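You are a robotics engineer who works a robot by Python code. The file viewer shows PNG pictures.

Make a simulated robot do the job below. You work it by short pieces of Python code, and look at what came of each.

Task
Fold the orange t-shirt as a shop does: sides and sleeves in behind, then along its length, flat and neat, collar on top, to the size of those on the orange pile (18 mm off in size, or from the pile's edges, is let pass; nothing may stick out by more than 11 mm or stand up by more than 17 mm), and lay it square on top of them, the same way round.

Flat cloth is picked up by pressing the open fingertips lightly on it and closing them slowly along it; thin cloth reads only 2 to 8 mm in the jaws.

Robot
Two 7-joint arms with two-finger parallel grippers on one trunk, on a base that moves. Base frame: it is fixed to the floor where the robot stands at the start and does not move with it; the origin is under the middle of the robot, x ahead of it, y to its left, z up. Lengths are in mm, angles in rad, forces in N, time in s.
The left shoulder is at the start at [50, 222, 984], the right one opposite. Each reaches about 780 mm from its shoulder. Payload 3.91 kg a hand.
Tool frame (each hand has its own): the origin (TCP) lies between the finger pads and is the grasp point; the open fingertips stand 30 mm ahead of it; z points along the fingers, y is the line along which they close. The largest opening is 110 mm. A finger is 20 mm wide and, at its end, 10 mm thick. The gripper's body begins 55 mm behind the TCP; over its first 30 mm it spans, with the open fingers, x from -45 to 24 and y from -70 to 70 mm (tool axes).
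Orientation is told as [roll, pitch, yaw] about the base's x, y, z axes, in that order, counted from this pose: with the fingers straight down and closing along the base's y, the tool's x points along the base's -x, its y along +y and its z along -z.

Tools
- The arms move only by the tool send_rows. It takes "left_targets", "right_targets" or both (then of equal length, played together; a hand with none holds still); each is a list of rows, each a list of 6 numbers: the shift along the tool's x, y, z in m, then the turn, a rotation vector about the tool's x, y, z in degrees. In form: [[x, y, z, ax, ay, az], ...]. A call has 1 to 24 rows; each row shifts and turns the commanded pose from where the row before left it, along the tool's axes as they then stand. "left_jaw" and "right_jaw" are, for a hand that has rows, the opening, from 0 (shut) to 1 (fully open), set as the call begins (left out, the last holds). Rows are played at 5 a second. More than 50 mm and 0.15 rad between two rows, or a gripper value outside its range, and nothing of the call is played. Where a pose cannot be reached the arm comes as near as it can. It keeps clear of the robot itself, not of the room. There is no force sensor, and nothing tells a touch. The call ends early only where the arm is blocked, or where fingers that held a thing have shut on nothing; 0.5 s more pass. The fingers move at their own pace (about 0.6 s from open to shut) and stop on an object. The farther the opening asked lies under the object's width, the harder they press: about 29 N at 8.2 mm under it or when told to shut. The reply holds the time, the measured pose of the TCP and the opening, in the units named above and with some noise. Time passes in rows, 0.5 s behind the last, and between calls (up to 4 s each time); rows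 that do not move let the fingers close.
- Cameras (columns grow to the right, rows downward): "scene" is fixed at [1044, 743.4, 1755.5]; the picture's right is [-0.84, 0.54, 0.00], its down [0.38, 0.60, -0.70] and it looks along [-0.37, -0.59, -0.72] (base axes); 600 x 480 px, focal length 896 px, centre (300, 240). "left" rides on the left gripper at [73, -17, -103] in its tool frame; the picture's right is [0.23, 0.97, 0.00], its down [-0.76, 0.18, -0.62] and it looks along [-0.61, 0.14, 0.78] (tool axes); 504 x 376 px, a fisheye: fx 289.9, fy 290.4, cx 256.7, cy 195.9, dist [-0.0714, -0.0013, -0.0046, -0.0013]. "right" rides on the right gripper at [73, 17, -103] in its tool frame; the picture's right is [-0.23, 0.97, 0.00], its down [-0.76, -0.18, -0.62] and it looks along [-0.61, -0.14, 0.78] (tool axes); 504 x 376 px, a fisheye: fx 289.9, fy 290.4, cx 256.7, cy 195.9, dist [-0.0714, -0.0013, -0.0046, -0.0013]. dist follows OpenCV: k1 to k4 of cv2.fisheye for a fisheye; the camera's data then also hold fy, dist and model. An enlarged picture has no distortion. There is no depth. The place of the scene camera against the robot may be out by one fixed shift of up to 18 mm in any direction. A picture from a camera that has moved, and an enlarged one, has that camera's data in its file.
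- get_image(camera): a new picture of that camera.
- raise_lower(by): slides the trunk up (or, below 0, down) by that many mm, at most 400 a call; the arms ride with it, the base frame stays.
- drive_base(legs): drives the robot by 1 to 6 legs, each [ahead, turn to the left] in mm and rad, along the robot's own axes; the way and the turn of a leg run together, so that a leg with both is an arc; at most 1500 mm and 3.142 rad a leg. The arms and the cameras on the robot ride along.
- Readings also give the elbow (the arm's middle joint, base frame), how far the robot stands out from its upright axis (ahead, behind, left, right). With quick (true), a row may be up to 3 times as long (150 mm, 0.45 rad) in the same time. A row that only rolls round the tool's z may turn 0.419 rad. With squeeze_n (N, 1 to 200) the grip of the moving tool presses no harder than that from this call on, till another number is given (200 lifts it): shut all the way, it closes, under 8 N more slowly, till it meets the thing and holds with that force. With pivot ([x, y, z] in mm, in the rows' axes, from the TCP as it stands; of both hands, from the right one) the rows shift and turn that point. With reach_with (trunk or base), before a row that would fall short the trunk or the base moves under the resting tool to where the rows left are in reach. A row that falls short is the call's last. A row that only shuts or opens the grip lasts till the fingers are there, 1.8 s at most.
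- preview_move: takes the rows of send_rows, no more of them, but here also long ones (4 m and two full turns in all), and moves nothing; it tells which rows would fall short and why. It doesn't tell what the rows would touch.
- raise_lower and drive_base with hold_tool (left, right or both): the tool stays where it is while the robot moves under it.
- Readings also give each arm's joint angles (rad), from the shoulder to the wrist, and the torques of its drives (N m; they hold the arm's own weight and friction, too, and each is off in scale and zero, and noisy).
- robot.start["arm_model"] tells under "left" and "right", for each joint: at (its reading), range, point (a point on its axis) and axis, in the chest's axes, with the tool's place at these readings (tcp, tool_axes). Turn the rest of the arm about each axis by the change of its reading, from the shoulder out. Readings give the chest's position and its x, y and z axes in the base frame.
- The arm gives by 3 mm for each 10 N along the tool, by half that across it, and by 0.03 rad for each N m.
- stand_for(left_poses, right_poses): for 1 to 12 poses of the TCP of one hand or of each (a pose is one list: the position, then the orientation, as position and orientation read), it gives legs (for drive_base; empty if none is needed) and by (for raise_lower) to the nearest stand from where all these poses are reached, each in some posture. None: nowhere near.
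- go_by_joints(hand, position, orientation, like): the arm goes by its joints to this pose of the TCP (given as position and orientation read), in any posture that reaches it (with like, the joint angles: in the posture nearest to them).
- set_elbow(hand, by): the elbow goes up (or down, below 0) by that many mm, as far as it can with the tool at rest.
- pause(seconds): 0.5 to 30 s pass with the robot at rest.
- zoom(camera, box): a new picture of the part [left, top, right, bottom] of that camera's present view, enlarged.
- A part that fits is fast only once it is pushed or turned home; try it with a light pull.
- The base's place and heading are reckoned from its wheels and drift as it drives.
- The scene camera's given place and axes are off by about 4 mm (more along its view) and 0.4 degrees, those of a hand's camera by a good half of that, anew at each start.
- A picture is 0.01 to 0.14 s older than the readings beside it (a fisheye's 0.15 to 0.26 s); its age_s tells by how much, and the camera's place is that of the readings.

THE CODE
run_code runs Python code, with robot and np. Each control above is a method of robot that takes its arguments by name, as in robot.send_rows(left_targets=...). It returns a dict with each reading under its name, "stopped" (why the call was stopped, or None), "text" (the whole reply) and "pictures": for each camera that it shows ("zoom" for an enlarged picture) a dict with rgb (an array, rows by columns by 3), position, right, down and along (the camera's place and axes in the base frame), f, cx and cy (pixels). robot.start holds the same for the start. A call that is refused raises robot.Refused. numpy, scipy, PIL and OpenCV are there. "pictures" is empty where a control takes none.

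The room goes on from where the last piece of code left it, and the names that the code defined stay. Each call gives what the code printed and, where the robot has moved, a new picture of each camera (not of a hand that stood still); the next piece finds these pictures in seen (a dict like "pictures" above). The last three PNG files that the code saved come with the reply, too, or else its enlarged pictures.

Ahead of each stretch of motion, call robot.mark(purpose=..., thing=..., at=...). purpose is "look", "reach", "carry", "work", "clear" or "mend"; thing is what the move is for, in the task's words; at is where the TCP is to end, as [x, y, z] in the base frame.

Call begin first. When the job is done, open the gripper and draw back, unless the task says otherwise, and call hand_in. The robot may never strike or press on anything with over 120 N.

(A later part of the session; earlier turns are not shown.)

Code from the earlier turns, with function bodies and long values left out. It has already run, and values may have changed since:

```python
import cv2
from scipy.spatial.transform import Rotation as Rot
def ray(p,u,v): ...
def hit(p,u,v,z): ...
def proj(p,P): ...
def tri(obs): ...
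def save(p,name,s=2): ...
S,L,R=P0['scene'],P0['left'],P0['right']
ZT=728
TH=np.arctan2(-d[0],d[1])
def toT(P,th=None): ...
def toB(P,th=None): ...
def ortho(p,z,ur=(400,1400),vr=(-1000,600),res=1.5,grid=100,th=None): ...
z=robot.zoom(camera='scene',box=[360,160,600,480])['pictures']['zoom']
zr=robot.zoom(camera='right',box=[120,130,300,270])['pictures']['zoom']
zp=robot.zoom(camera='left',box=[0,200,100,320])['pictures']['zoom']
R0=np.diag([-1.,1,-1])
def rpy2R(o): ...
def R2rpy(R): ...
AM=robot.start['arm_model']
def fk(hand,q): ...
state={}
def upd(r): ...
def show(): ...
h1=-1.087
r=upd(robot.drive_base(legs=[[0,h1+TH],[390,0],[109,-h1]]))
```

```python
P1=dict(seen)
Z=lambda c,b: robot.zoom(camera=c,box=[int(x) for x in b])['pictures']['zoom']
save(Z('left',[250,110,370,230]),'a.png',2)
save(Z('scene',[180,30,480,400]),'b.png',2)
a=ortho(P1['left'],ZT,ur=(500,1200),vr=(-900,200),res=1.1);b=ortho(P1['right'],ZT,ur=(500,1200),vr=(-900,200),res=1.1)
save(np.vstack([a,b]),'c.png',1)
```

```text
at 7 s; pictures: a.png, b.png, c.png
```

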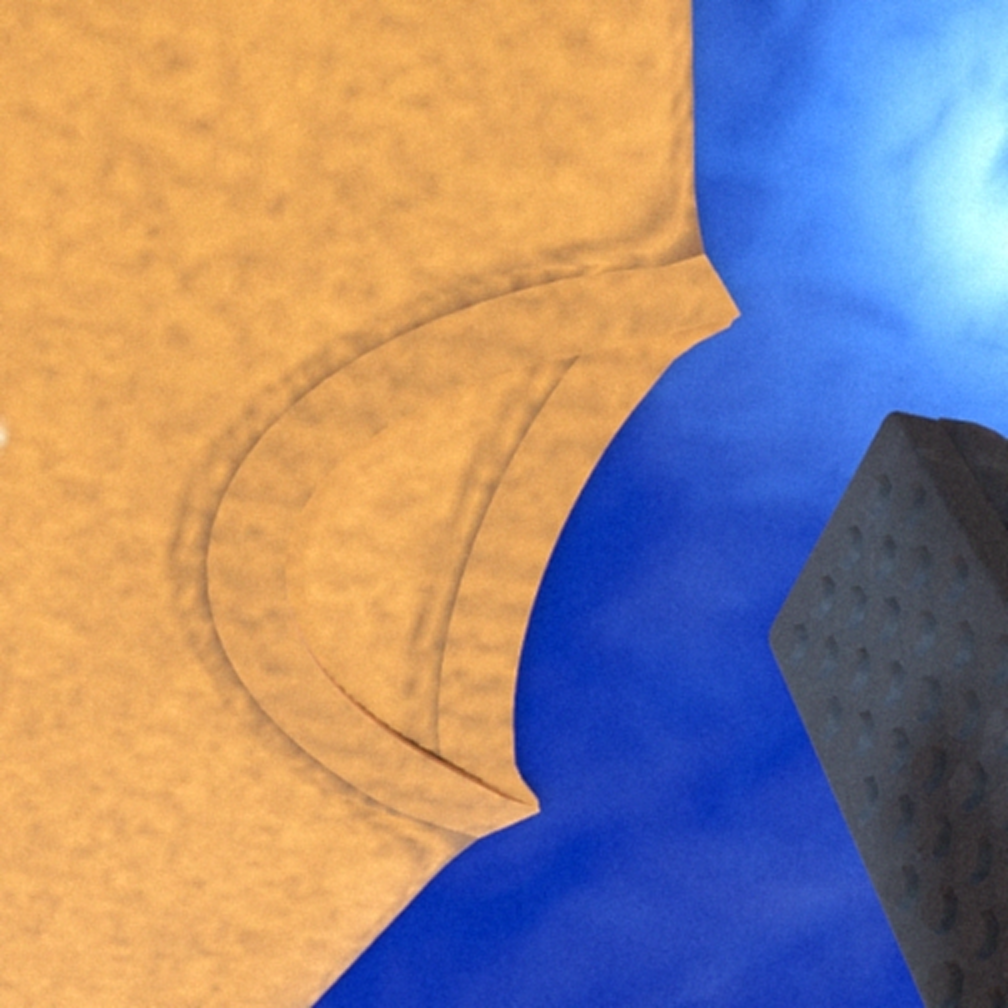

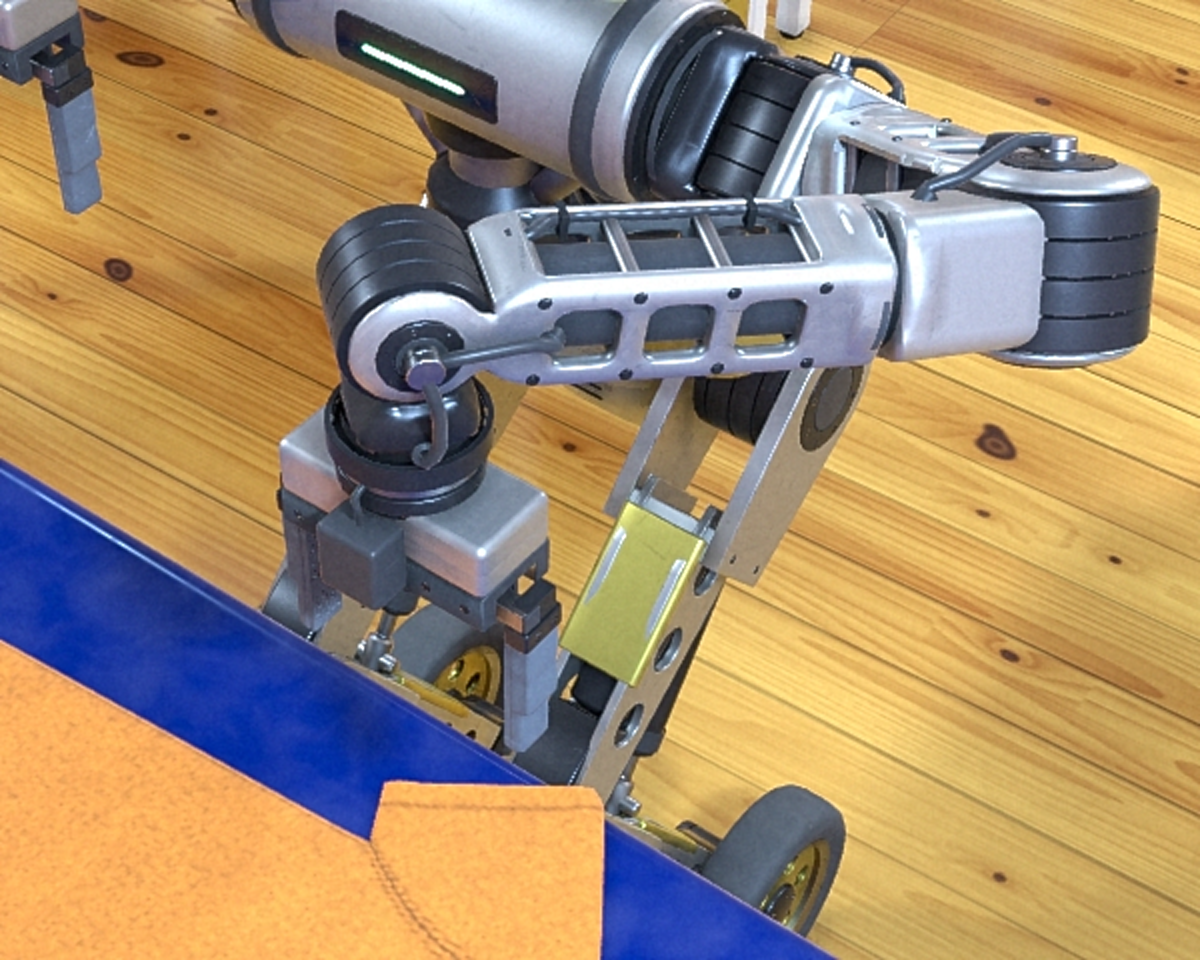

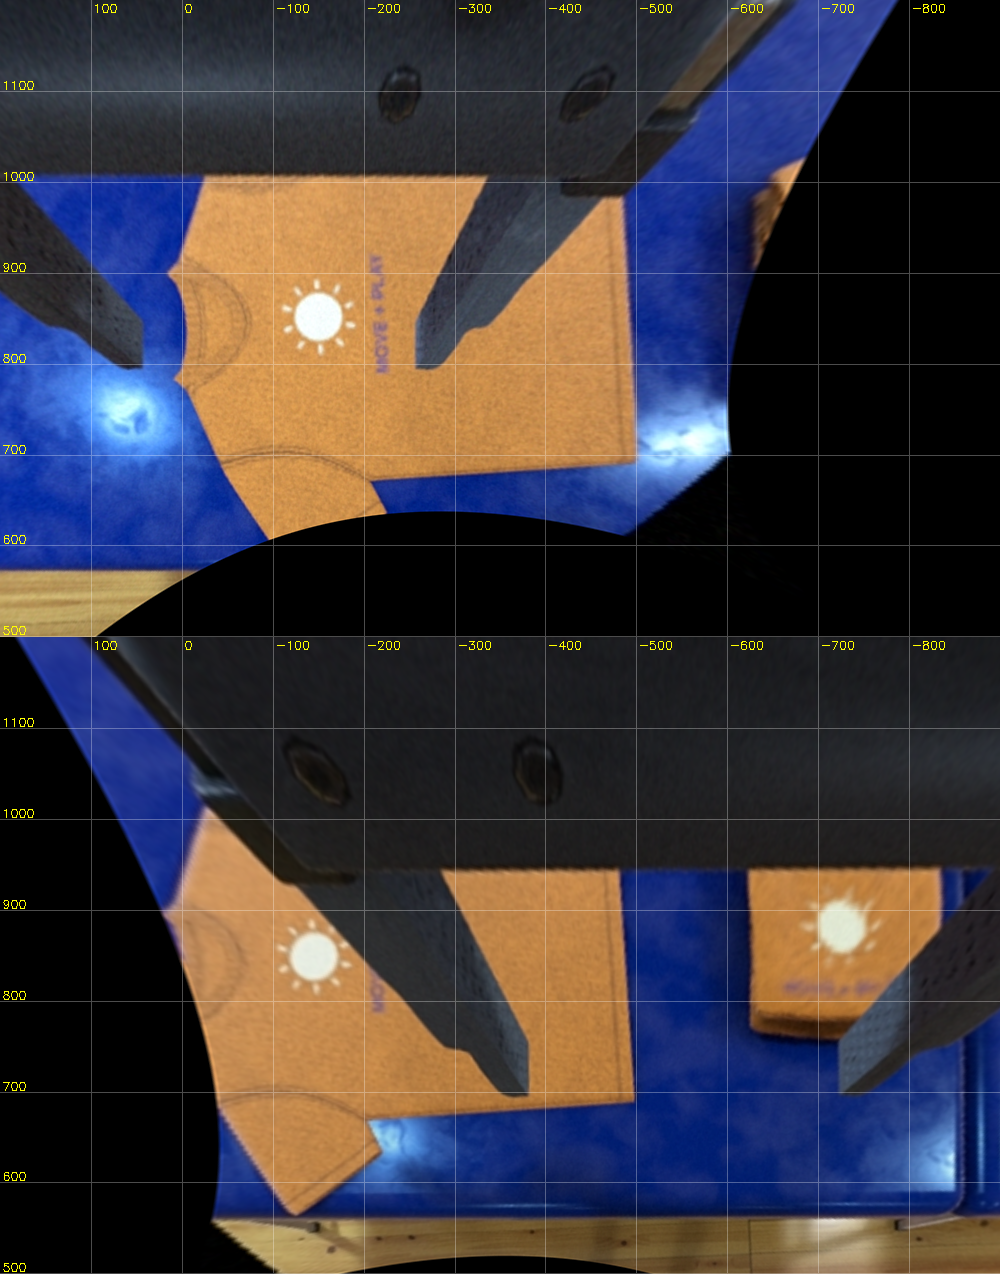

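```python
zs=Z('scene',[180,30,480,400])
def hit_v(p,u,v,vv):
    o=toT(p['position']);d=toT(ray(p,u,v));return o+d*(vv-o[1])/d[1]
for vv in (-300,-280,-260):
    print(vv,[np.round(hit_v(zs,u/2,v/2,vv)) for u,v in [(665,520),(600,665),(775,400)]])
print('waist',[np.round(hit_v(zs,u/2,v/2,-401)) for u,v in [(455,215),(475,160),(410,70)]])
zr=Z('right',[100,0,400,150]); save(zr,'a.png',2)
zr=Z('right',[125,160,265,270]); save(zr,'b.png',2)
zl=Z('left',[0,0,120,200]); save(zl,'c.png',2)
```

```text
-300 [array([ 234., -300.,  569.]), array([ 310., -300.,  480.]), array([  91., -300.,  583.])]
-280 [array([ 265., -280.,  607.]), array([ 339., -280.,  520.]), array([ 127., -280.,  620.])]
-260 [array([ 297., -260.,  644.]), array([ 368., -260.,  560.]), array([ 163., -260.,  657.])]
waist [array([ 340., -401.,  862.]), array([ 319., -401.,  892.]), array([ 378., -401.,  989.])]
at 7 s; pictures: a.png, b.png, c.png
```

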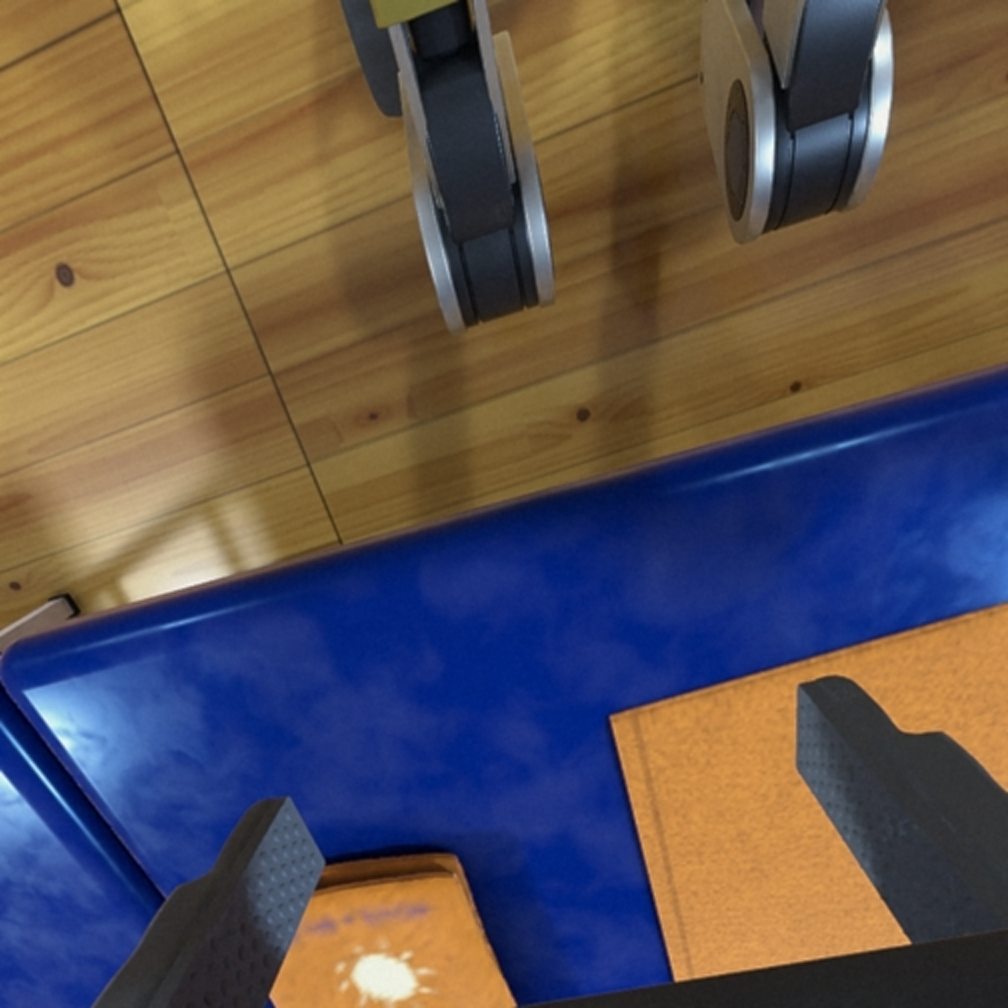

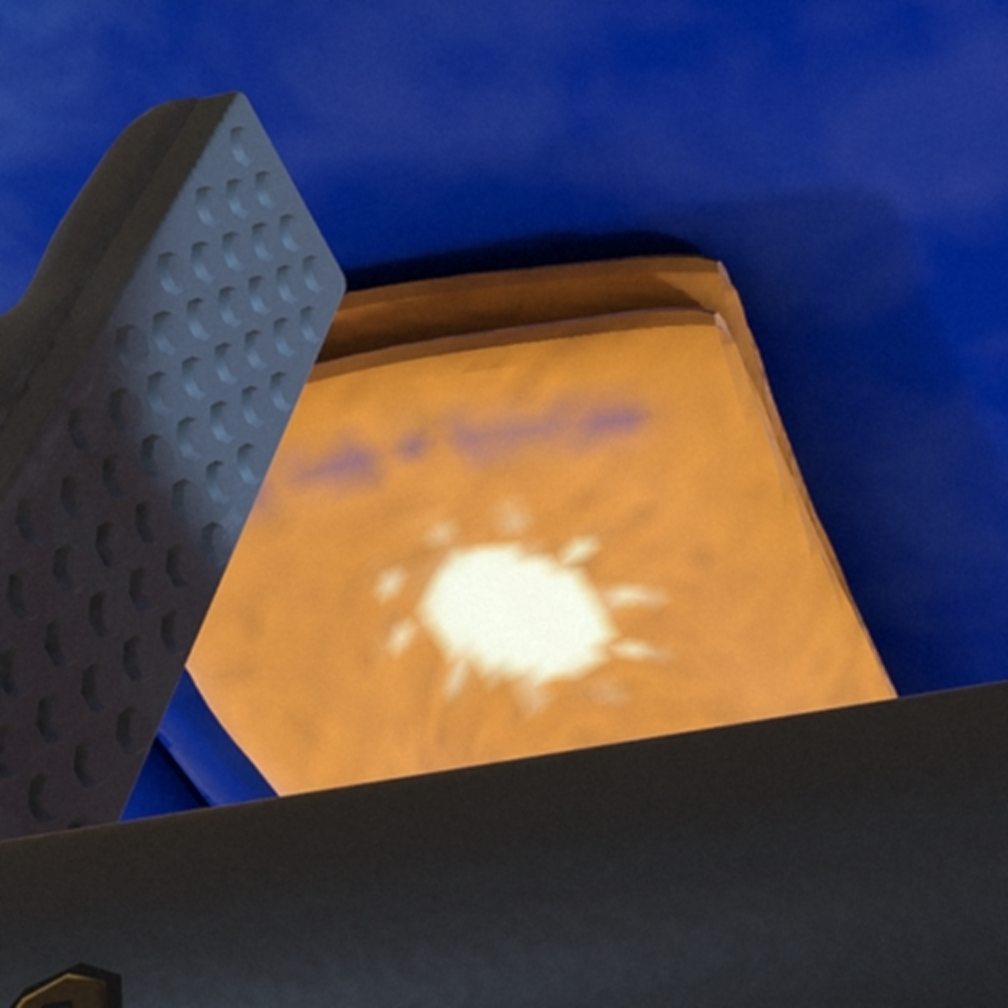

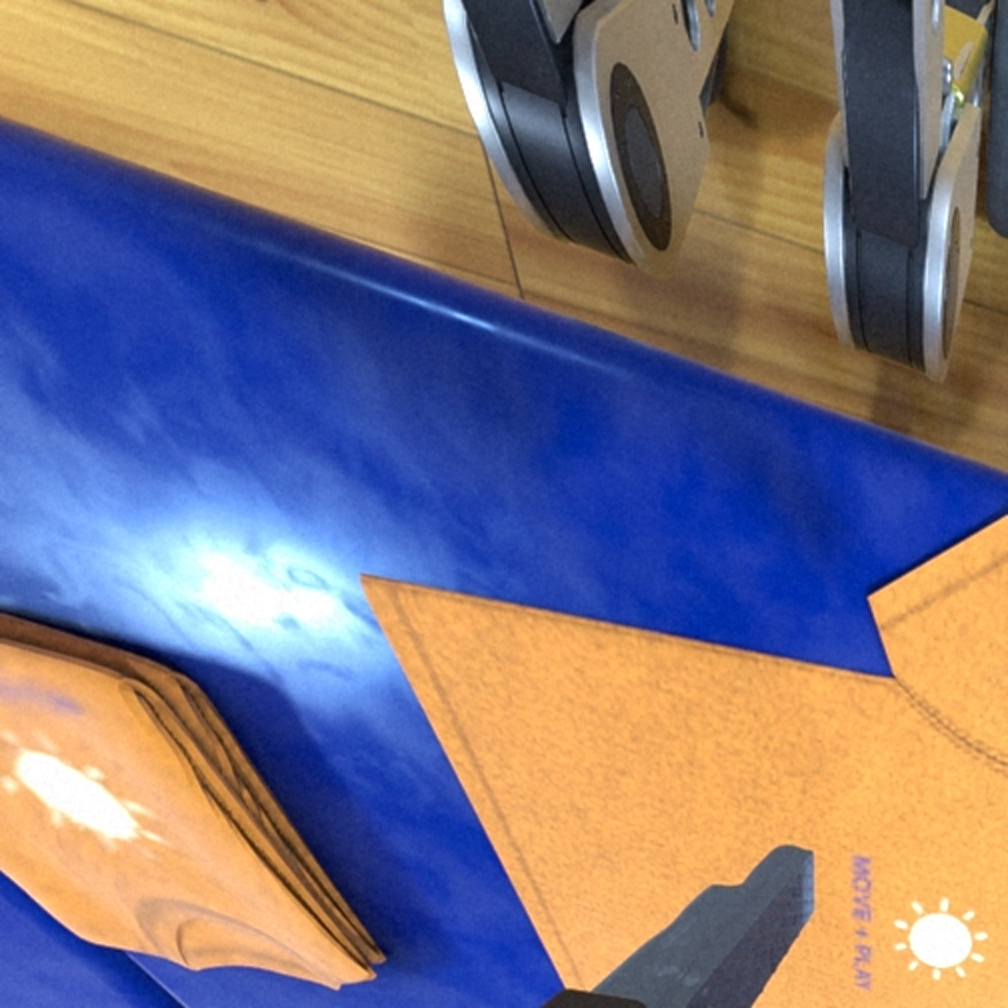

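```python
def zoom_at(cam,PT,half=40,base=None):
    p=base or robot.get_image(camera=cam)['pictures'][cam]
    uv=proj(p,toB(PT))[0];H,W=p['rgb'].shape[:2]
    x0=int(np.clip(uv[0]-half,0,W-2*half));y0=int(np.clip(uv[1]-half,0,H-2*half))
    return Z(cam,[x0,y0,x0+2*half,y0+2*half])
zl1=Z('left',[0,100,90,240]); zr1=Z('right',[125,160,265,270])
def sun(p):
    im=p['rgb'].astype(int);m=((im.min(2)>205)&(im[...,0]>=im[...,2])).astype(np.uint8)
    m=cv2.morphologyEx(m,cv2.MORPH_OPEN,np.ones((5,5)))
    n,l,st,c=cv2.connectedComponentsWithStats(m);return [(np.round(c[i],1),st[i,4]) for i in range(1,n) if st[i,4]>100]
print(sun(zl1),sun(zr1))
save(zl1,'a.png',2)
a=ortho(zl1,760,ur=(720,1080),vr=(-880,-560),res=.6,grid=50);b=ortho(zr1,760,ur=(720,1080),vr=(-880,-560),res=.6,grid=50)
save(np.hstack([a,b]),'b.png',1)
```

```text
[] [(array([257.6, 306.1]), np.int32(3761))]
at 7 s; pictures: a.png, b.png
```

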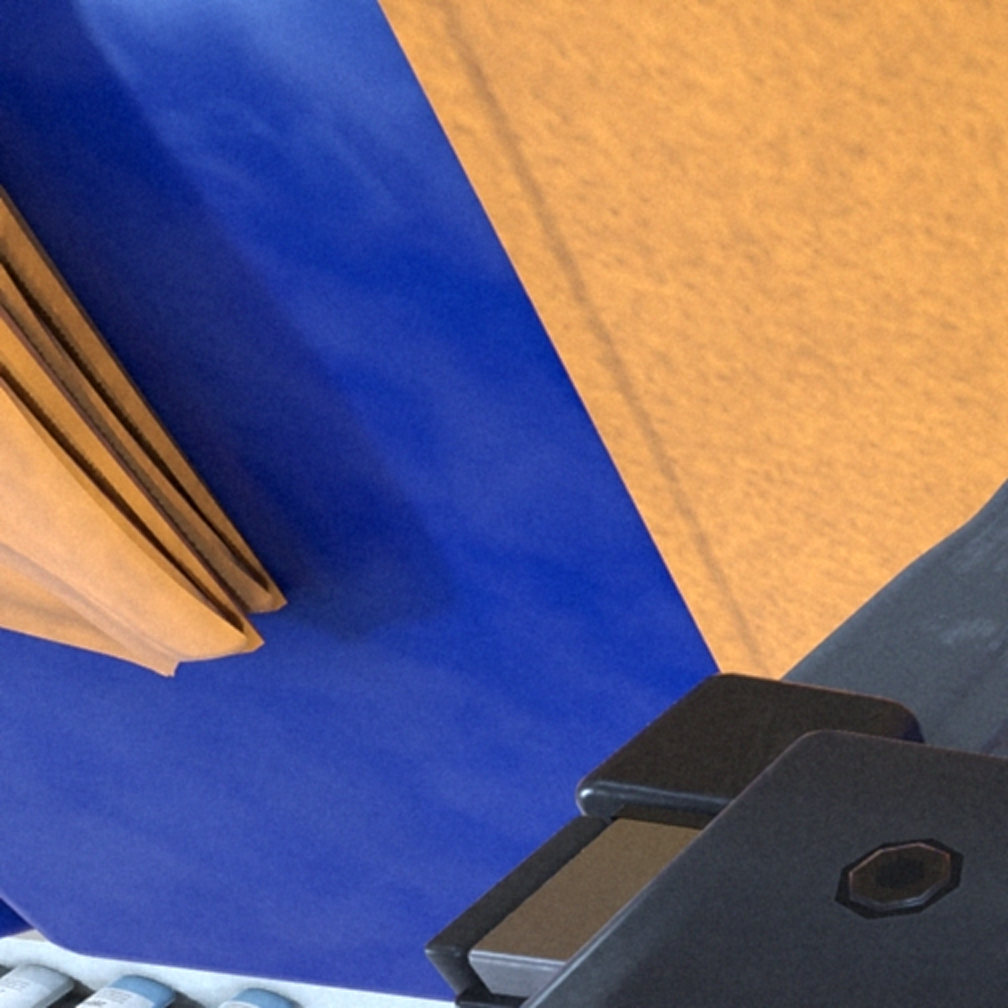

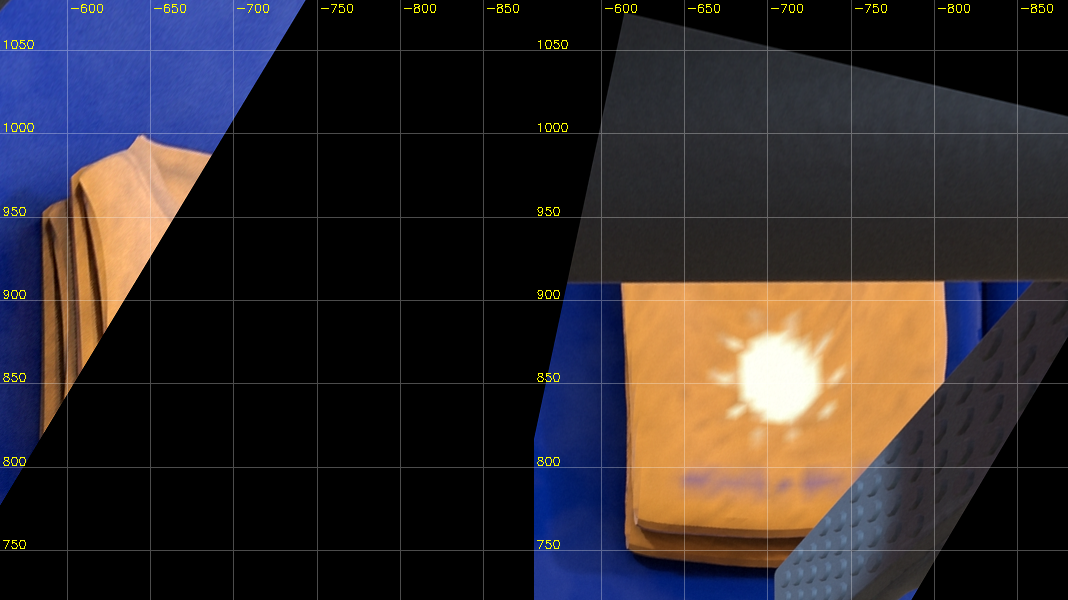

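```python
robot.mark(purpose='reach',thing='orange t-shirt',at=[float(x) for x in toB([840,-133,972])])
r=upd(robot.drive_base(legs=[[135,-0.007]]))
show()
```

```text
left T [ 839.7 -133.3  971.5] rpy [0.0, 0.0, 0.353] w 109.9 q [2.316, 0.864, -2.019, 1.628, 2.04, -1.693, 0.686]
right T [ 720.  -520.6 1016.1] rpy [0.002, 0.0, 0.351] w 109.9 q [2.34, 0.651, -1.667, 1.932, -0.866, 1.702, -1.841]
base T [ 401.1 -399.6] 0.006 chest [514.4, -239.7, 983.5] t 8.8 stopped None
at 9 s; pictures: scene, right, left
```

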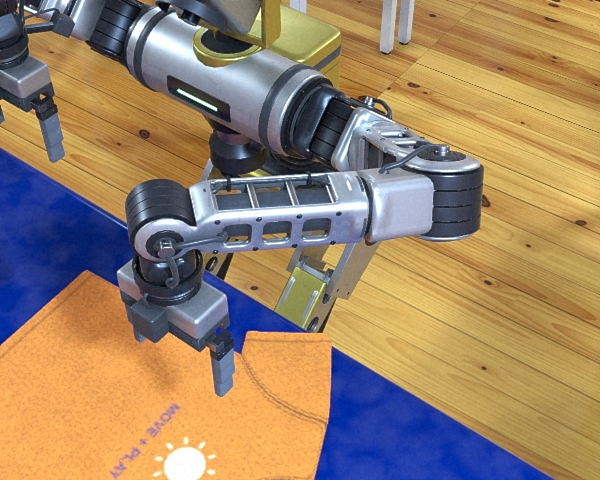

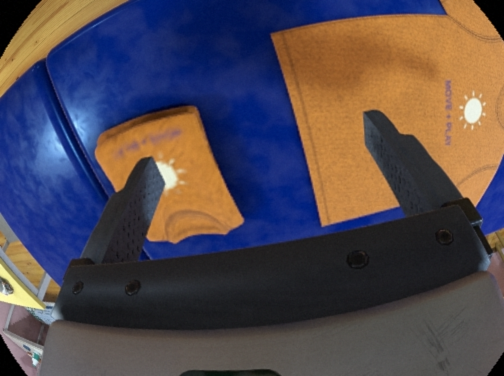

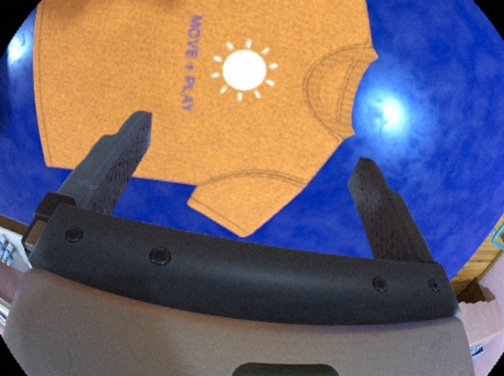

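```python
P2=dict(seen)
zr2=Z('right',[85,90,255,255]); zl2=Z('left',[0,0,100,130])
save(zr2,'a.png',2);save(zl2,'b.png',2)
a=ortho(P2['left'],ZT,ur=(600,1200),vr=(-900,100),res=1);b=ortho(P2['right'],ZT,ur=(600,1200),vr=(-900,100),res=1)
save(np.vstack([a,b]),'c.png',1)
def corner_zoom(cam,PT,half=18):
    return zoom_at(cam,PT,half,P2[cam])
```

```text
at 9 s; pictures: a.png, b.png, c.png
```

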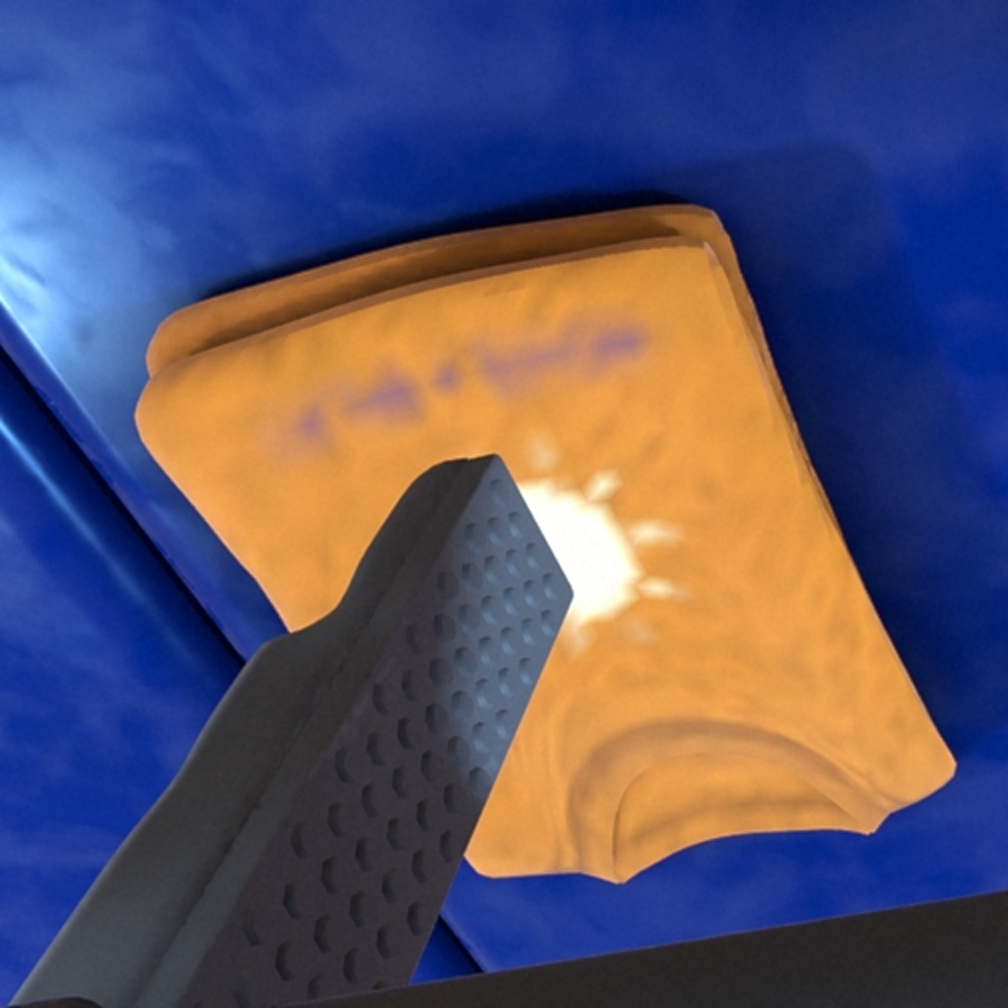

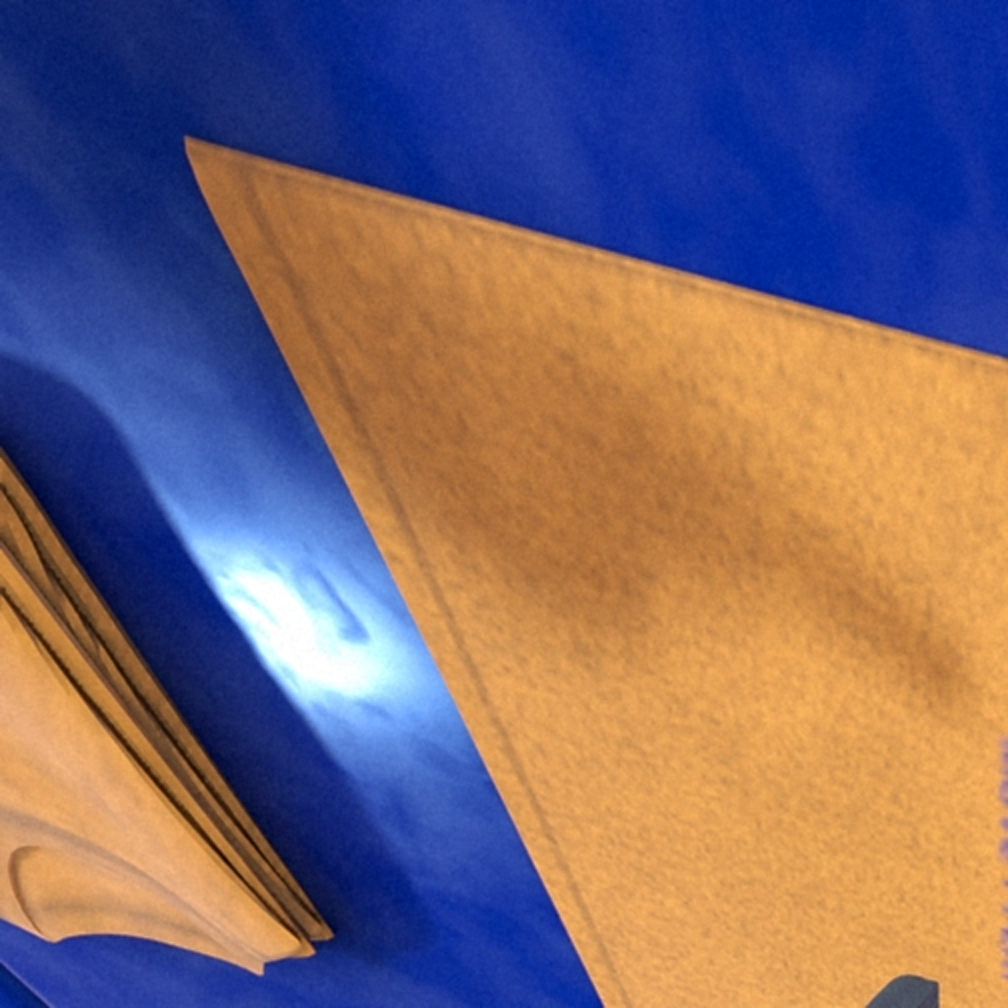

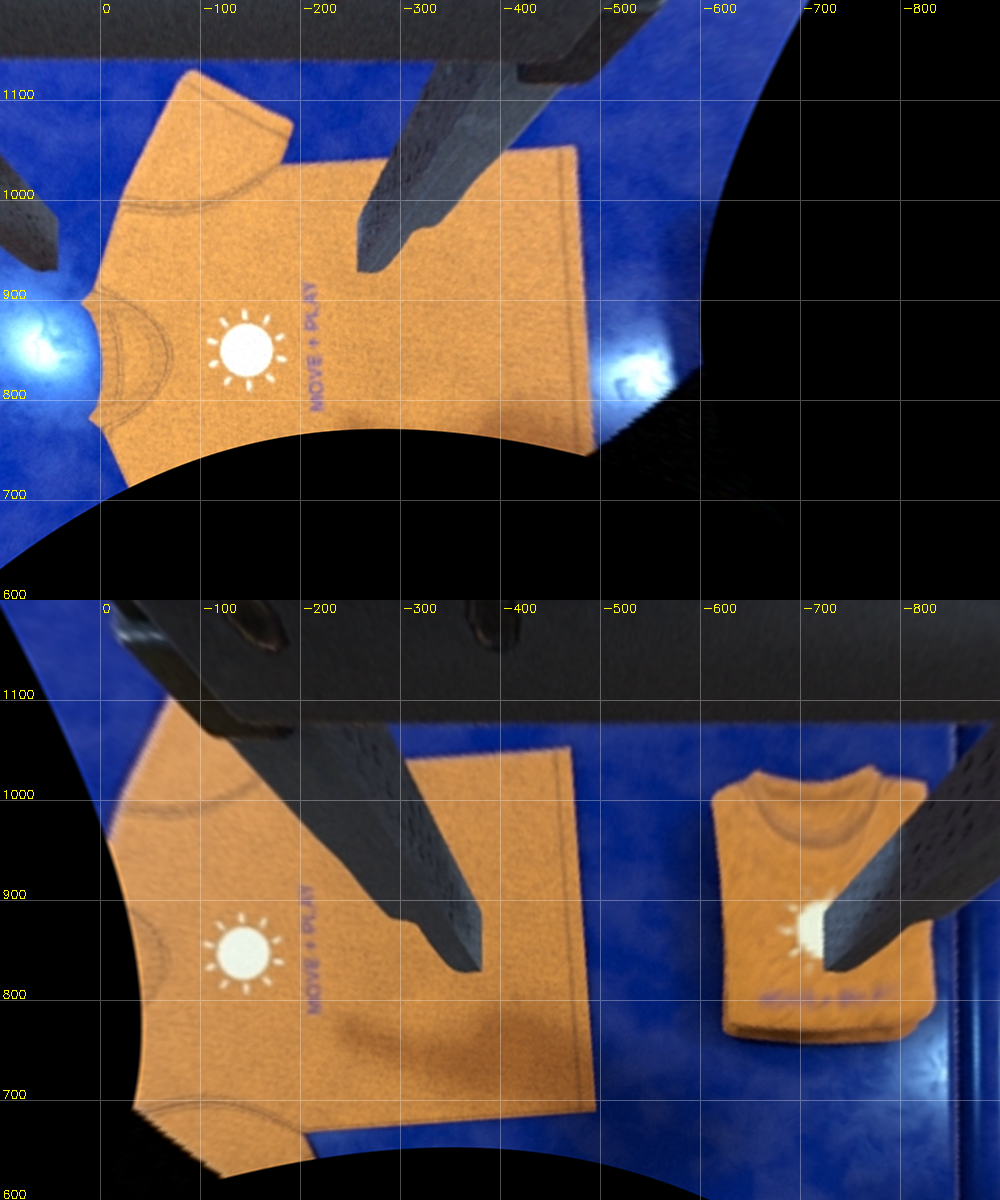

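```python
def omask(p):
    im=cv2.GaussianBlur(p['rgb'],(0,0),1.0).astype(int)
    return ((im[...,0]-im[...,2])>25)&(im[...,0]>70)&(im[...,0]>im[...,1]*1.12)
def backproj(p,uv,z):
    uv=np.atleast_2d(np.array(uv,float))
    if p.get('model')=='fisheye':
        K=np.array([[p['f'],0,p['cx']],[0,p['fy'],p['cy']],[0,0,1.]])
        xy=cv2.fisheye.undistortPoints(uv.reshape(-1,1,2),K,np.array(p['dist'],float).reshape(4,1)).reshape(-1,2)
    else: xy=(uv-[p['cx'],p['cy']])/p['f']
    d=np.array(p['along'])+xy[:,:1]*np.array(p['right'])+xy[:,1:]*np.array(p['down'])
    o=np.array(p['position']);return toT(o+d*((z-o[2])/d[:,2:3]))
def extreme(p,PT,dirT,rad=20):
    m=omask(p);vv,uu=np.nonzero(m);Q=backproj(p,np.c_[uu,vv],PT[2])
    k=np.linalg.norm(Q[:,:2]-np.array(PT[:2]),axis=1)<rad
    s=Q[k,:2]@(np.array(dirT)/np.linalg.norm(dirT));i=s>s.max()-0.3
    return uu[k][i].mean(),vv[k][i].mean()
feat={}
for name,PT,dr,bl in [('hem far',[1053,-473,730],[1,-1],None),('hem near',[690,-497,730],[-1,-1],zl2)]:
    pl=bl or corner_zoom('left',PT,25);pr=corner_zoom('right',PT,25)
    ob=[(pl,*extreme(pl,PT,dr)),(pr,*extreme(pr,PT,dr))];X,e=tri(ob);feat[name]=ob;print(name,np.round(toT(X),1),e)
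pl=corner_zoom('left',[850,-145,730],45);pr=corner_zoom('right',[850,-145,730],40)
def sunc(p,z=730):
    im=p['rgb'].astype(int);m=((im[...,2]>170)&(im[...,0]>170)).astype(np.uint8)
    n,l,st,c=cv2.connectedComponentsWithStats(m);i=1+np.argmax(st[1:,4]);cs,_=cv2.findContours((l==i).astype(np.uint8),cv2.RETR_EXTERNAL,cv2.CHAIN_APPROX_NONE)
    Q=backproj(p,cs[0][:,0],z);M=cv2.moments(Q[:,:2].astype(np.float32));return proj(p,toB([M['m10']/M['m00'],M['m01']/M['m00'],z]))[0]
ob=[(pl,*sunc(pl)),(pr,*sunc(pr))];feat['sun']=ob;X,e=tri(ob);print('sun',np.round(toT(X),1),e)
for nm,a,b in [('pile collar L',(874,833),(262,974)),('pile collar R',(622,883),(53,941)),('pile far-left',(955,770),(313,953))]:
    X,e=tri([(zr2,a[0]/2,a[1]/2),(zl2,b[0]/2,b[1]/2)]);print(nm,np.round(toT(X),1),e)
a=ortho(zr2,758,ur=(720,1040),vr=(-860,-560),res=.5,grid=20);b=ortho(zr2,738,ur=(720,1040),vr=(-860,-560),res=.5,grid=20)
save(np.hstack([a,b]),'b.png',1)
```

```text
hem far [1050.  -468.6  732.5] [array([ 0.2, -0.9]), array([0.1, 1.2])]
hem near [ 691.6 -494.8  727. ] [array([-0.8, -3.4]), array([-0.8,  9.7])]
sun [ 848.3 -144.9  731.1] [array([ 3. , -6.3]), array([-1.3,  2.9])]
pile collar L [1003.  -642.5  757. ] [array([ 0. , -0.5]), array([-0.3,  0.3])]
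pile collar R [1008.9 -749.3  754.9] [array([ 0. , -0.8]), array([-0.5,  0.5])]
pile far-left [ 980.8 -604.5  755.5] [array([0., 1.]), array([ 0.3, -0.5])]
at 9 s; pictures: b.png
```

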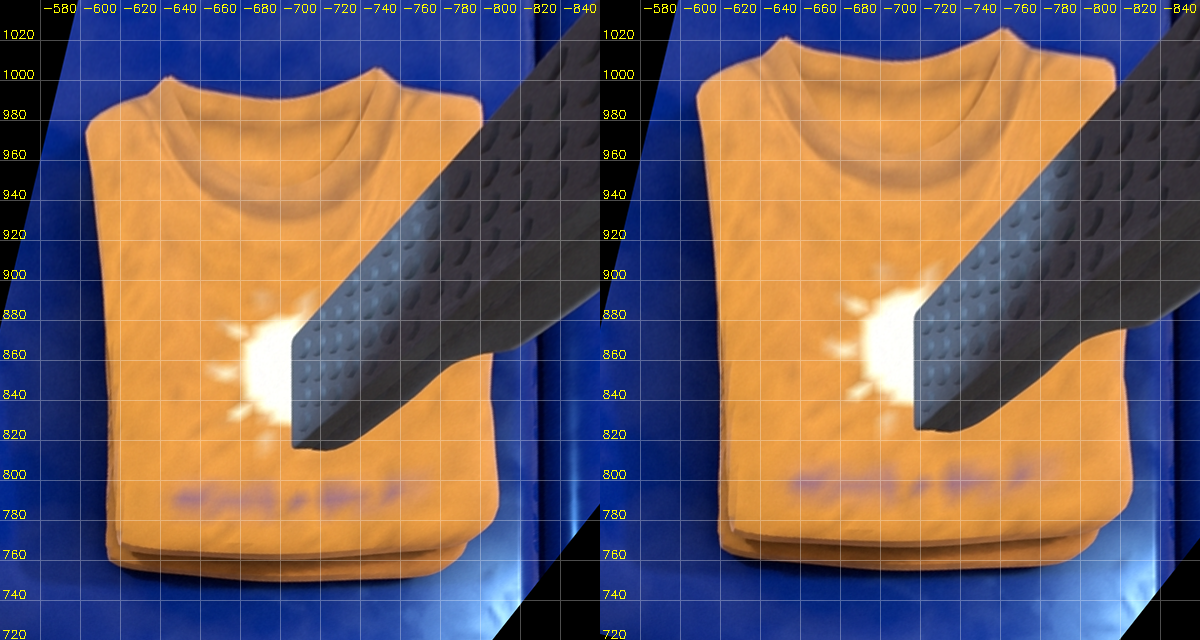

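```python
from scipy.interpolate import CubicSpline, PchipInterpolator
from scipy.spatial.transform import Slerp, RotationSpline
from scipy.optimize import least_squares
RzT=Rot.from_euler('z',TH).as_matrix()
def ori(yaw=0,lean=0,to=0):
    """table frame; yaw of the hand (deg), then fingers leaned by `lean` deg towards heading `to` (0 = away from robot, 90 = left)"""
    t=np.radians(to);ax=np.array([np.sin(t),-np.cos(t),0])
    return Rot.from_rotvec(ax*np.radians(lean)).as_matrix()@Rot.from_euler('z',yaw,degrees=True).as_matrix()@R0
def meas(h): return toT(state[h+'_position']),RzT.T@rpy2R(state[h+'_orientation'])
cmd={h:meas(h) for h in('left','right')}
def path(start,wps,n,ease=True,ts=None):
    ps=np.array([start[0]]+[w[0] for w in wps],float);Rs=Rot.from_matrix([start[1]]+[w[1] for w in wps])
    if ts is None:
        d=np.maximum(np.linalg.norm(np.diff(ps,axis=0),axis=1)/50,(Rs[:-1].inv()*Rs[1:]).magnitude()/.15)+1e-3
        ts=np.r_[0,np.cumsum(d)]
    ts=np.array(ts,float)/ts[-1]
    s=np.arange(1,n+1)/n
    if ease: s=0.55*s+0.45*(1-np.cos(np.pi*s))/2
    s=np.clip(s,0,1)
    P=PchipInterpolator(ts,ps)(s);Rr=Slerp(ts,Rs)(s).as_matrix()
    return list(zip(P,Rr))
def rows(start,poses):
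    out=[];p,Rm=start
    for q,Q in poses:
        dp=Rm.T@(np.array(q)-p)/1000;rv=Rot.from_matrix(Rm.T@Q).as_rotvec(degrees=True)
        out.append([float(x) for x in np.r_[dp,rv]]);p,Rm=np.array(q),Q
    return out
def mx(rw): a=np.array(rw);return round(np.linalg.norm(a[:,:3],axis=1).max()*1000,1),round(np.radians(np.linalg.norm(a[:,3:],axis=1).max()),3)
def play(L=None,Rr=None,lj=None,rj=None,**kw):
    a=dict(kw)
    if L is not None:
        a['left_targets']=rows(cmd['left'],L)
        if lj is not None:a['left_jaw']=lj/110
    if Rr is not None:
        a['right_targets']=rows(cmd['right'],Rr)
        if rj is not None:a['right_jaw']=rj/110
    r=upd(robot.send_rows(**a))
    for h,p in(('left',L),('right',Rr)):
        if p is None: continue
        cmd[h]=(np.array(p[-1][0],float),p[-1][1]);m=meas(h)
        print(h,'T',np.round(m[0],1),'err',np.round(m[0]-cmd[h][0],1),'ang',round(np.degrees(Rot.from_matrix(m[1].T@cmd[h][1]).magnitude()),2),'w',state[h+'_width'],'tq',state[h+'_joint torques'])
    if r['stopped']: print('STOPPED',r['stopped'],r['text'])
    return r
def prev(L=None,Rr=None):
    a={}
    if L is not None:a['left_targets']=rows(cmd['left'],L)
    if Rr is not None:a['right_targets']=rows(cmd['right'],Rr)
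    r=robot.preview_move(**a);print(r['text']);return r
def mark(purpose,thing,PT): robot.mark(purpose=purpose,thing=thing,at=[float(x) for x in toB(np.array(PT,float))])
def chest():
    return toT(state['chest position']),RzT.T@np.array(state['chest axes']).T
def ikpath(h,poses,q0=None,ch=None,verbose=True):
    c,C=ch or chest();q=np.array(q0 if q0 is not None else state[h+'_joint angles'],float);rg=np.array(AM[h]['range']);out=[]
    for p,Rm in poses:
        pc=C.T@(np.array(p)-c);Rc=C.T@Rm;qp=q.copy()
        def f(x):
            a,b,_=fk(h,x);return np.r_[a-pc,200*Rot.from_matrix(b.T@Rc).as_rotvec(),1.0*(x-qp),3*np.maximum(0,.3-np.minimum(x-rg[:,0],rg[:,1]-x))]
        s=least_squares(f,np.clip(q,rg[:,0]+.011,rg[:,1]-.011),bounds=(rg[:,0]+.01,rg[:,1]-.01));q=s.x
        e=np.linalg.norm(s.fun[:6]);out.append((q,e))
        if verbose:print(h,np.round(p),'e',round(e,1),np.round(q,2),'elbow',np.round(C@fk(h,q)[2][3]+c))
    return out
# shirt frame: x lateral (+ far), y from collar tips to hem
A=np.radians(3.9);C0=np.array([840.5,13.]);ey=np.array([np.sin(A),-np.cos(A)]);ex=np.array([np.cos(A),np.sin(A)])
def SH(x,y,z=0): return np.r_[C0+x*ex+y*ey,z]
for nm,p in [('hem far',[1051,-470]),('hem near',[691,-495.5]),('sun',[848.5,-145]),('col n',[782,10]),('col f',[897,18]),('tip f',[1130,-91]),('tip n',[566,-121])]:
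    d=np.array(p)-C0;print(nm,round(d@ex,1),round(d@ey,1))
gL,gR=SH(-100,46,758),SH(-100,480,758);print(gL,gR)
YL,YR=-90+3.9,90+3.9
wl=[(gL+[0,0,60],ori(YL)),(gL,ori(YL)),([690,-42,960],ori(-90,15)),([590,-42,1150],ori(-90,35)),([780,-42,960],ori(-90,15)),([975,-42,765],ori(-90))]
wr=[(gR+[0,0,60],ori(YR)),(gR,ori(YR)),([705,-476,960],ori(90,15)),([590,-476,1150],ori(90,35)),([780,-476,960],ori(90,15)),([975,-476,765],ori(90))]
_=ikpath('left',wl);_=ikpath('right',wr)
_=prev(wl,wr)
```

```text
hem far 177.2 496.2
hem near -183.7 497.2
sun -2.8 158.2
col n -58.6 -1.0
col f 56.7 -1.1
tip f 281.8 123.4
tip n -283.0 115.0
[743.86027549 -39.69500589 758.        ] [ 773.37891164 -472.68998291  758.        ]
left [744. -40. 818.] e 0.0 [ 2.21  1.45 -2.16  2.1   1.65 -1.57 -0.88] elbow [ 499.  113. 1005.]
left [744. -40. 758.] e 0.0 [ 2.09  1.44 -2.25  2.09  1.54 -1.39 -0.87] elbow [504. 112. 999.]
left [690 -42 960] e 0.0 [ 2.46  1.61 -1.76  2.26  1.84 -1.92 -0.87] elbow [458. 117. 987.]
left [ 590  -42 1150] e 59.4 [ 2.96  1.47 -1.53  2.09  2.11 -2.   -0.76] elbow [ 459.  113. 1033.]
left [780 -42 960] e 0.0 [ 2.44  1.37 -1.96  1.99  1.76 -1.71 -0.95] elbow [ 507.  107. 1039.]
left [975 -42 765] e 0.0 [ 1.69  0.68 -1.96  0.91  1.84 -1.38 -1.38] elbow [ 693.   -9. 1005.]
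right [ 773. -473.  818.] e 48.9 [ 1.74  0.47 -1.67  2.1  -1.57  1.52 -2.99] elbow [ 720. -743. 1028.]
right [ 773. -473.  758.] e 40.8 [ 2.03  0.33 -2.2   2.11 -1.57  0.99 -2.99] elbow [ 712. -706. 1099.]
right [ 705 -476  960] e 0.0 [ 1.97  0.52 -1.32  2.2  -1.28  1.76 -2.99] elbow [ 693. -758. 1093.]
right [ 590 -476 1150] e 0.0 [ 2.62  0.44 -1.1   1.97 -0.9   1.96 -2.94] elbow [ 579. -736. 1228.]
right [ 780 -476  960] e 33.5 [ 1.7   0.42 -1.13  2.04 -1.54  2.   -2.99] elbow [ 725. -729. 1028.]
right [ 975 -476  765] e 110.7 [ 2.09  0.08 -2.56  1.63 -1.59  0.56 -2.99] elbow [ 716. -638. 1116.]
left hand would fall short: row 6 (row 6: joint 1, 2 at its end (1 is at the shoulder); short by 17.0 mm and 0.017 rad; another posture of the arm reaches the last pose; with reach_with the robot looks for a place from which the rows are in reach)
right hand would fall short: row 1, 2, 3, 4, 5, 6 (row 1: joint 7 at its end (1 is at the shoulder); short by 38.0 mm and 0.297 rad; another posture of the arm reaches the last pose; with reach_with the robot looks for a place from which the rows are in reach)
at 9 s; pictures: scene
```

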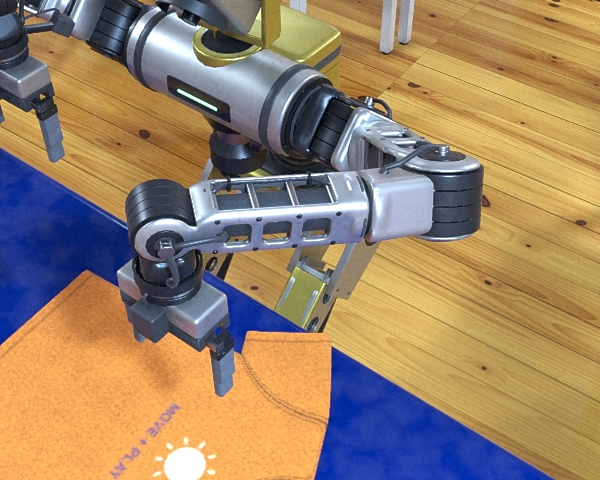

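```python
c,C=chest()
def flipwps(v0,u0,Y,Yf,lean):
    return [([u0,v0,860],ori(Y)),([u0,v0,758],ori(Y)),([u0-30,v0,860],ori(Yf,lean*.2)),([690,v0,960],ori(Yf,lean*.5)),([640,v0,1060],ori(Yf,lean*.8)),([595,v0,1150],ori(Yf,lean)),([690,v0,1070],ori(Yf,lean*.8)),([780,v0,970],ori(Yf,lean*.5)),([880,v0,870],ori(Yf,lean*.2)),([975,v0,765],ori(Yf))]
qr=np.array(state['right_joint angles'])+[0,0,0,0,np.pi,0,np.pi];qr[5]*=-1
for dz,lean in((110,10),):
    ch=(c+[0,0,dz],C)
    _=ikpath('left',flipwps(-42,744,YL,-90,lean),ch=ch)
    o=ikpath('right',flipwps(-474,773,YR,90,lean),q0=qr,ch=ch)
```

```text
left [744 -42 860] e 0.0 [ 2.07  1.43 -2.27  2.09  1.53 -1.36 -0.86] elbow [ 507.  112. 1110.]
left [744 -42 758] e 0.0 [ 1.74  1.31 -2.28  1.97  1.38 -1.05 -0.8 ] elbow [ 543.  103. 1096.]
left [714 -42 860] e 0.0 [ 1.93  1.57 -2.09  2.22  1.45 -1.41 -0.91] elbow [ 470.  117. 1090.]
left [690 -42 960] e 0.0 [ 2.11  1.68 -1.85  2.33  1.65 -1.73 -0.91] elbow [ 442.  117. 1082.]
left [ 640  -42 1060] e 0.0 [ 1.89  1.7  -1.16  2.34  1.99 -2.   -0.84] elbow [ 428.  117. 1094.]
left [ 595  -42 1150] e 0.0 [ 0.94  2.18 -0.13  2.2   2.36 -1.82 -1.12] elbow [ 327.   66. 1208.]
left [ 690  -42 1070] e 0.0 [ 0.47  2.04 -0.07  2.19  2.1  -1.54 -1.05] elbow [ 407.   85. 1221.]
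left [780 -42 970] e 0.0 [-0.26  2.15  0.15  2.    2.   -1.15 -1.08] elbow [ 511.   67. 1248.]
left [880 -42 870] e 0.0 [-0.93  2.35  0.44  1.55  2.09 -0.97 -1.22] elbow [ 634.   25. 1207.]
left [975 -42 765] e 64.6 [-1.14  2.56  0.29  1.33  2.39 -0.63 -1.42] elbow [ 687.  -21. 1180.]
right [ 773 -474  860] e 0.0 [ 1.78  0.46 -1.96  1.96  1.64 -1.23 -0.19] elbow [ 719. -741. 1144.]
right [ 773 -474  758] e 0.0 [ 1.58  0.39 -2.08  1.84  1.43 -1.08 -0.16] elbow [ 731. -724. 1086.]
right [ 743 -474  860] e 0.0 [ 1.8   0.47 -1.96  2.1   1.57 -1.22  0.02] elbow [ 717. -745. 1147.]
right [ 690 -474  960] e 0.0 [ 2.03  0.52 -1.77  2.3   1.81 -1.35  0.15] elbow [ 692. -756. 1209.]
right [ 640 -474 1060] e 0.0 [ 2.26  0.53 -1.51  2.32  2.15 -1.5   0.2 ] elbow [ 654. -759. 1264.]
right [ 595 -474 1150] e 0.0 [ 2.46  0.52 -1.32  2.17  2.43 -1.66  0.21] elbow [ 615. -756. 1304.]
right [ 690 -474 1070] e 0.0 [ 2.22  0.54 -1.56  2.17  2.08 -1.55  0.05] elbow [ 661. -763. 1253.]
right [ 780 -474  970] e 0.0 [ 1.97  0.51 -1.78  1.98  1.8  -1.41 -0.15] elbow [ 699. -753. 1194.]
right [ 880 -474  870] e 0.0 [ 1.72  0.37 -1.89  1.52  1.7  -1.3  -0.45] elbow [ 731. -715. 1130.]
right [ 975 -474  765] e 0.0 [ 1.42  0.05 -1.89  0.7   1.72 -1.25 -0.93] elbow [ 743. -622. 1043.]
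at 9 s; pictures: none, as the robot has not moved
```

```python
def flip2(v0,u0,Y,Yf,lean,dv,dz,utop=600,uend=965):
    w=[([u0,v0,860],ori(Y)),([u0,v0,758],ori(Y)),([u0-20,v0+dv*.3,860],ori(Yf,lean*.2)),([710,v0+dv*.6,960],ori(Yf,lean*.5)),([670,v0+dv*.9,1060],ori(Yf,lean*.8)),([640,v0+dv,1125],ori(Yf,lean)),([utop,v0+dv,1140],ori(Yf,lean))]
    for s in np.linspace(0,1,7)[1:]: w.append(([utop+(uend-utop)*s,v0+dv,1140+(762-1140)*s],ori(Yf,lean*(1-s))))
    return [(np.array(p,float)-[0,0,dz],Rm) for p,Rm in w]
for dz in (60,110,170):
  for lean in (0,20):
    for dv in (0,-40):
        r=robot.preview_move(left_targets=rows(cmd['left'],flip2(-40,744,YL,-90,lean,dv,dz)));print(dz,lean,dv,r['text'][:170])
print(r.keys())
```

```text
60 0 0 left hand would fall short: row 5, 6, 7, 8 (row 5: joint 1, 6 at its end (1 is at the shoulder); short by 28.0 mm and 0.0 rad; another posture of the arm reaches the last
60 0 -40 left hand would fall short: row 6, 7, 8 (row 6: joint 1, 6 at its end (1 is at the shoulder); short by 51.0 mm and 0.0 rad; another posture of the arm reaches the last po
60 20 0 left hand would fall short: row 5, 13 (row 5: joint 6 at its end (1 is at the shoulder); short by 9.0 mm and 0.0 rad; another posture of the arm reaches the last pose; wi
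60 20 -40 left hand would fall short: row 6, 7, 8 (row 6: joint 1, 6 at its end (1 is at the shoulder); short by 23.0 mm and 0.017 rad; another posture of the arm reaches the last 
110 0 0 left hand would fall short: row 5, 6, 7, 8 (row 5: joint 1, 6 at its end (1 is at the shoulder); short by 8.0 mm and 0.0 rad; another posture of the arm reaches the last 
110 0 -40 left hand would fall short: row 6, 7, 8 (row 6: joint 1, 6 at its end (1 is at the shoulder); short by 21.0 mm and 0.0 rad; another posture of the arm reaches the last po
110 20 0 every row is in reach
110 20 -40 left hand would fall short: row 7, 8 (row 7: joint 1, 6 at its end (1 is at the shoulder); short by 41.0 mm and 0.0 rad; another posture of the arm reaches the last pose;
170 0 0 every row is in reach
170 0 -40 left hand would fall short: row 7 (row 7: joint 1, 6 at its end (1 is at the shoulder); short by 37.0 mm and 0.0 rad; another posture of the arm reaches the last pose; wi
170 20 0 every row is in reach
170 20 -40 left hand would fall short: row 6, 7, 8 (row 6: joint 4 at its end (1 is at the shoulder); short by 72.0 mm and 0.07 rad; another posture of the arm reaches the last pose
dict_keys(['stopped', 'text', 'left hand would fall short', 'pictures'])
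at 9 s; pictures: scene
```

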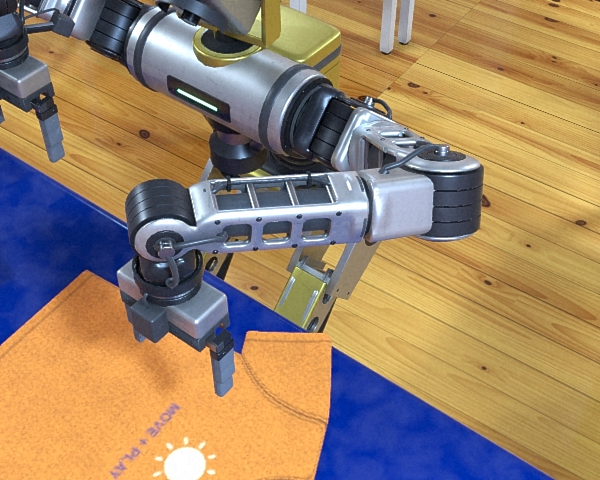

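```python
gL,gR=SH(-101,46,758),SH(-103,479,758)
pre=gR+[0,0,110]
qq=ikpath('right',[(pre,ori(YR))],q0=[2.0,0.5,-1.9,2.0,1.75,-1.5,-0.15])[0][0]
mark('reach','orange t-shirt',gR)
r=upd(robot.go_by_joints(hand='right',position=[float(x) for x in toB(pre)],orientation=[float(x) for x in R2rpy(RzT@ori(YR))],like=[float(x) for x in qq]))
show();cmd['right']=(pre,ori(YR));print(meas('right')[0]-pre)
Lp=path(cmd['left'],[(gL+[10,-10,100],ori(YL+15)),(gL+[0,0,22],ori(YL))],14)
Rp=path(cmd['right'],[(gR+[0,0,22],ori(YR))],14)
print(mx(rows(cmd['left'],Lp)));_=prev(Lp,Rp)
```

```text
right [ 770. -472.  868.] e 0.0 [ 1.98  0.5  -1.77  1.94  1.9  -1.45 -0.25] elbow [ 700. -750. 1086.]
left T [ 840.1 -133.3  971.7] rpy [0.0, 0.0, 0.353] w 109.9 q [2.318, 0.862, -2.018, 1.627, 2.04, -1.695, 0.684]
right T [ 770.7 -472.5  868.1] rpy [0.004, -0.004, 1.997] w 109.9 q [1.932, 0.508, -1.716, 1.941, 1.88, -1.489, -0.246]
base T [ 401.6 -399.6] 0.006 chest [514.8, -239.6, 982.7] t 13.5 stopped None
[ 0.36802492 -0.60244089  0.1       ]
(np.float64(28.3), np.float64(0.134))
every row is in reach
at 14 s; pictures: scene, right
```

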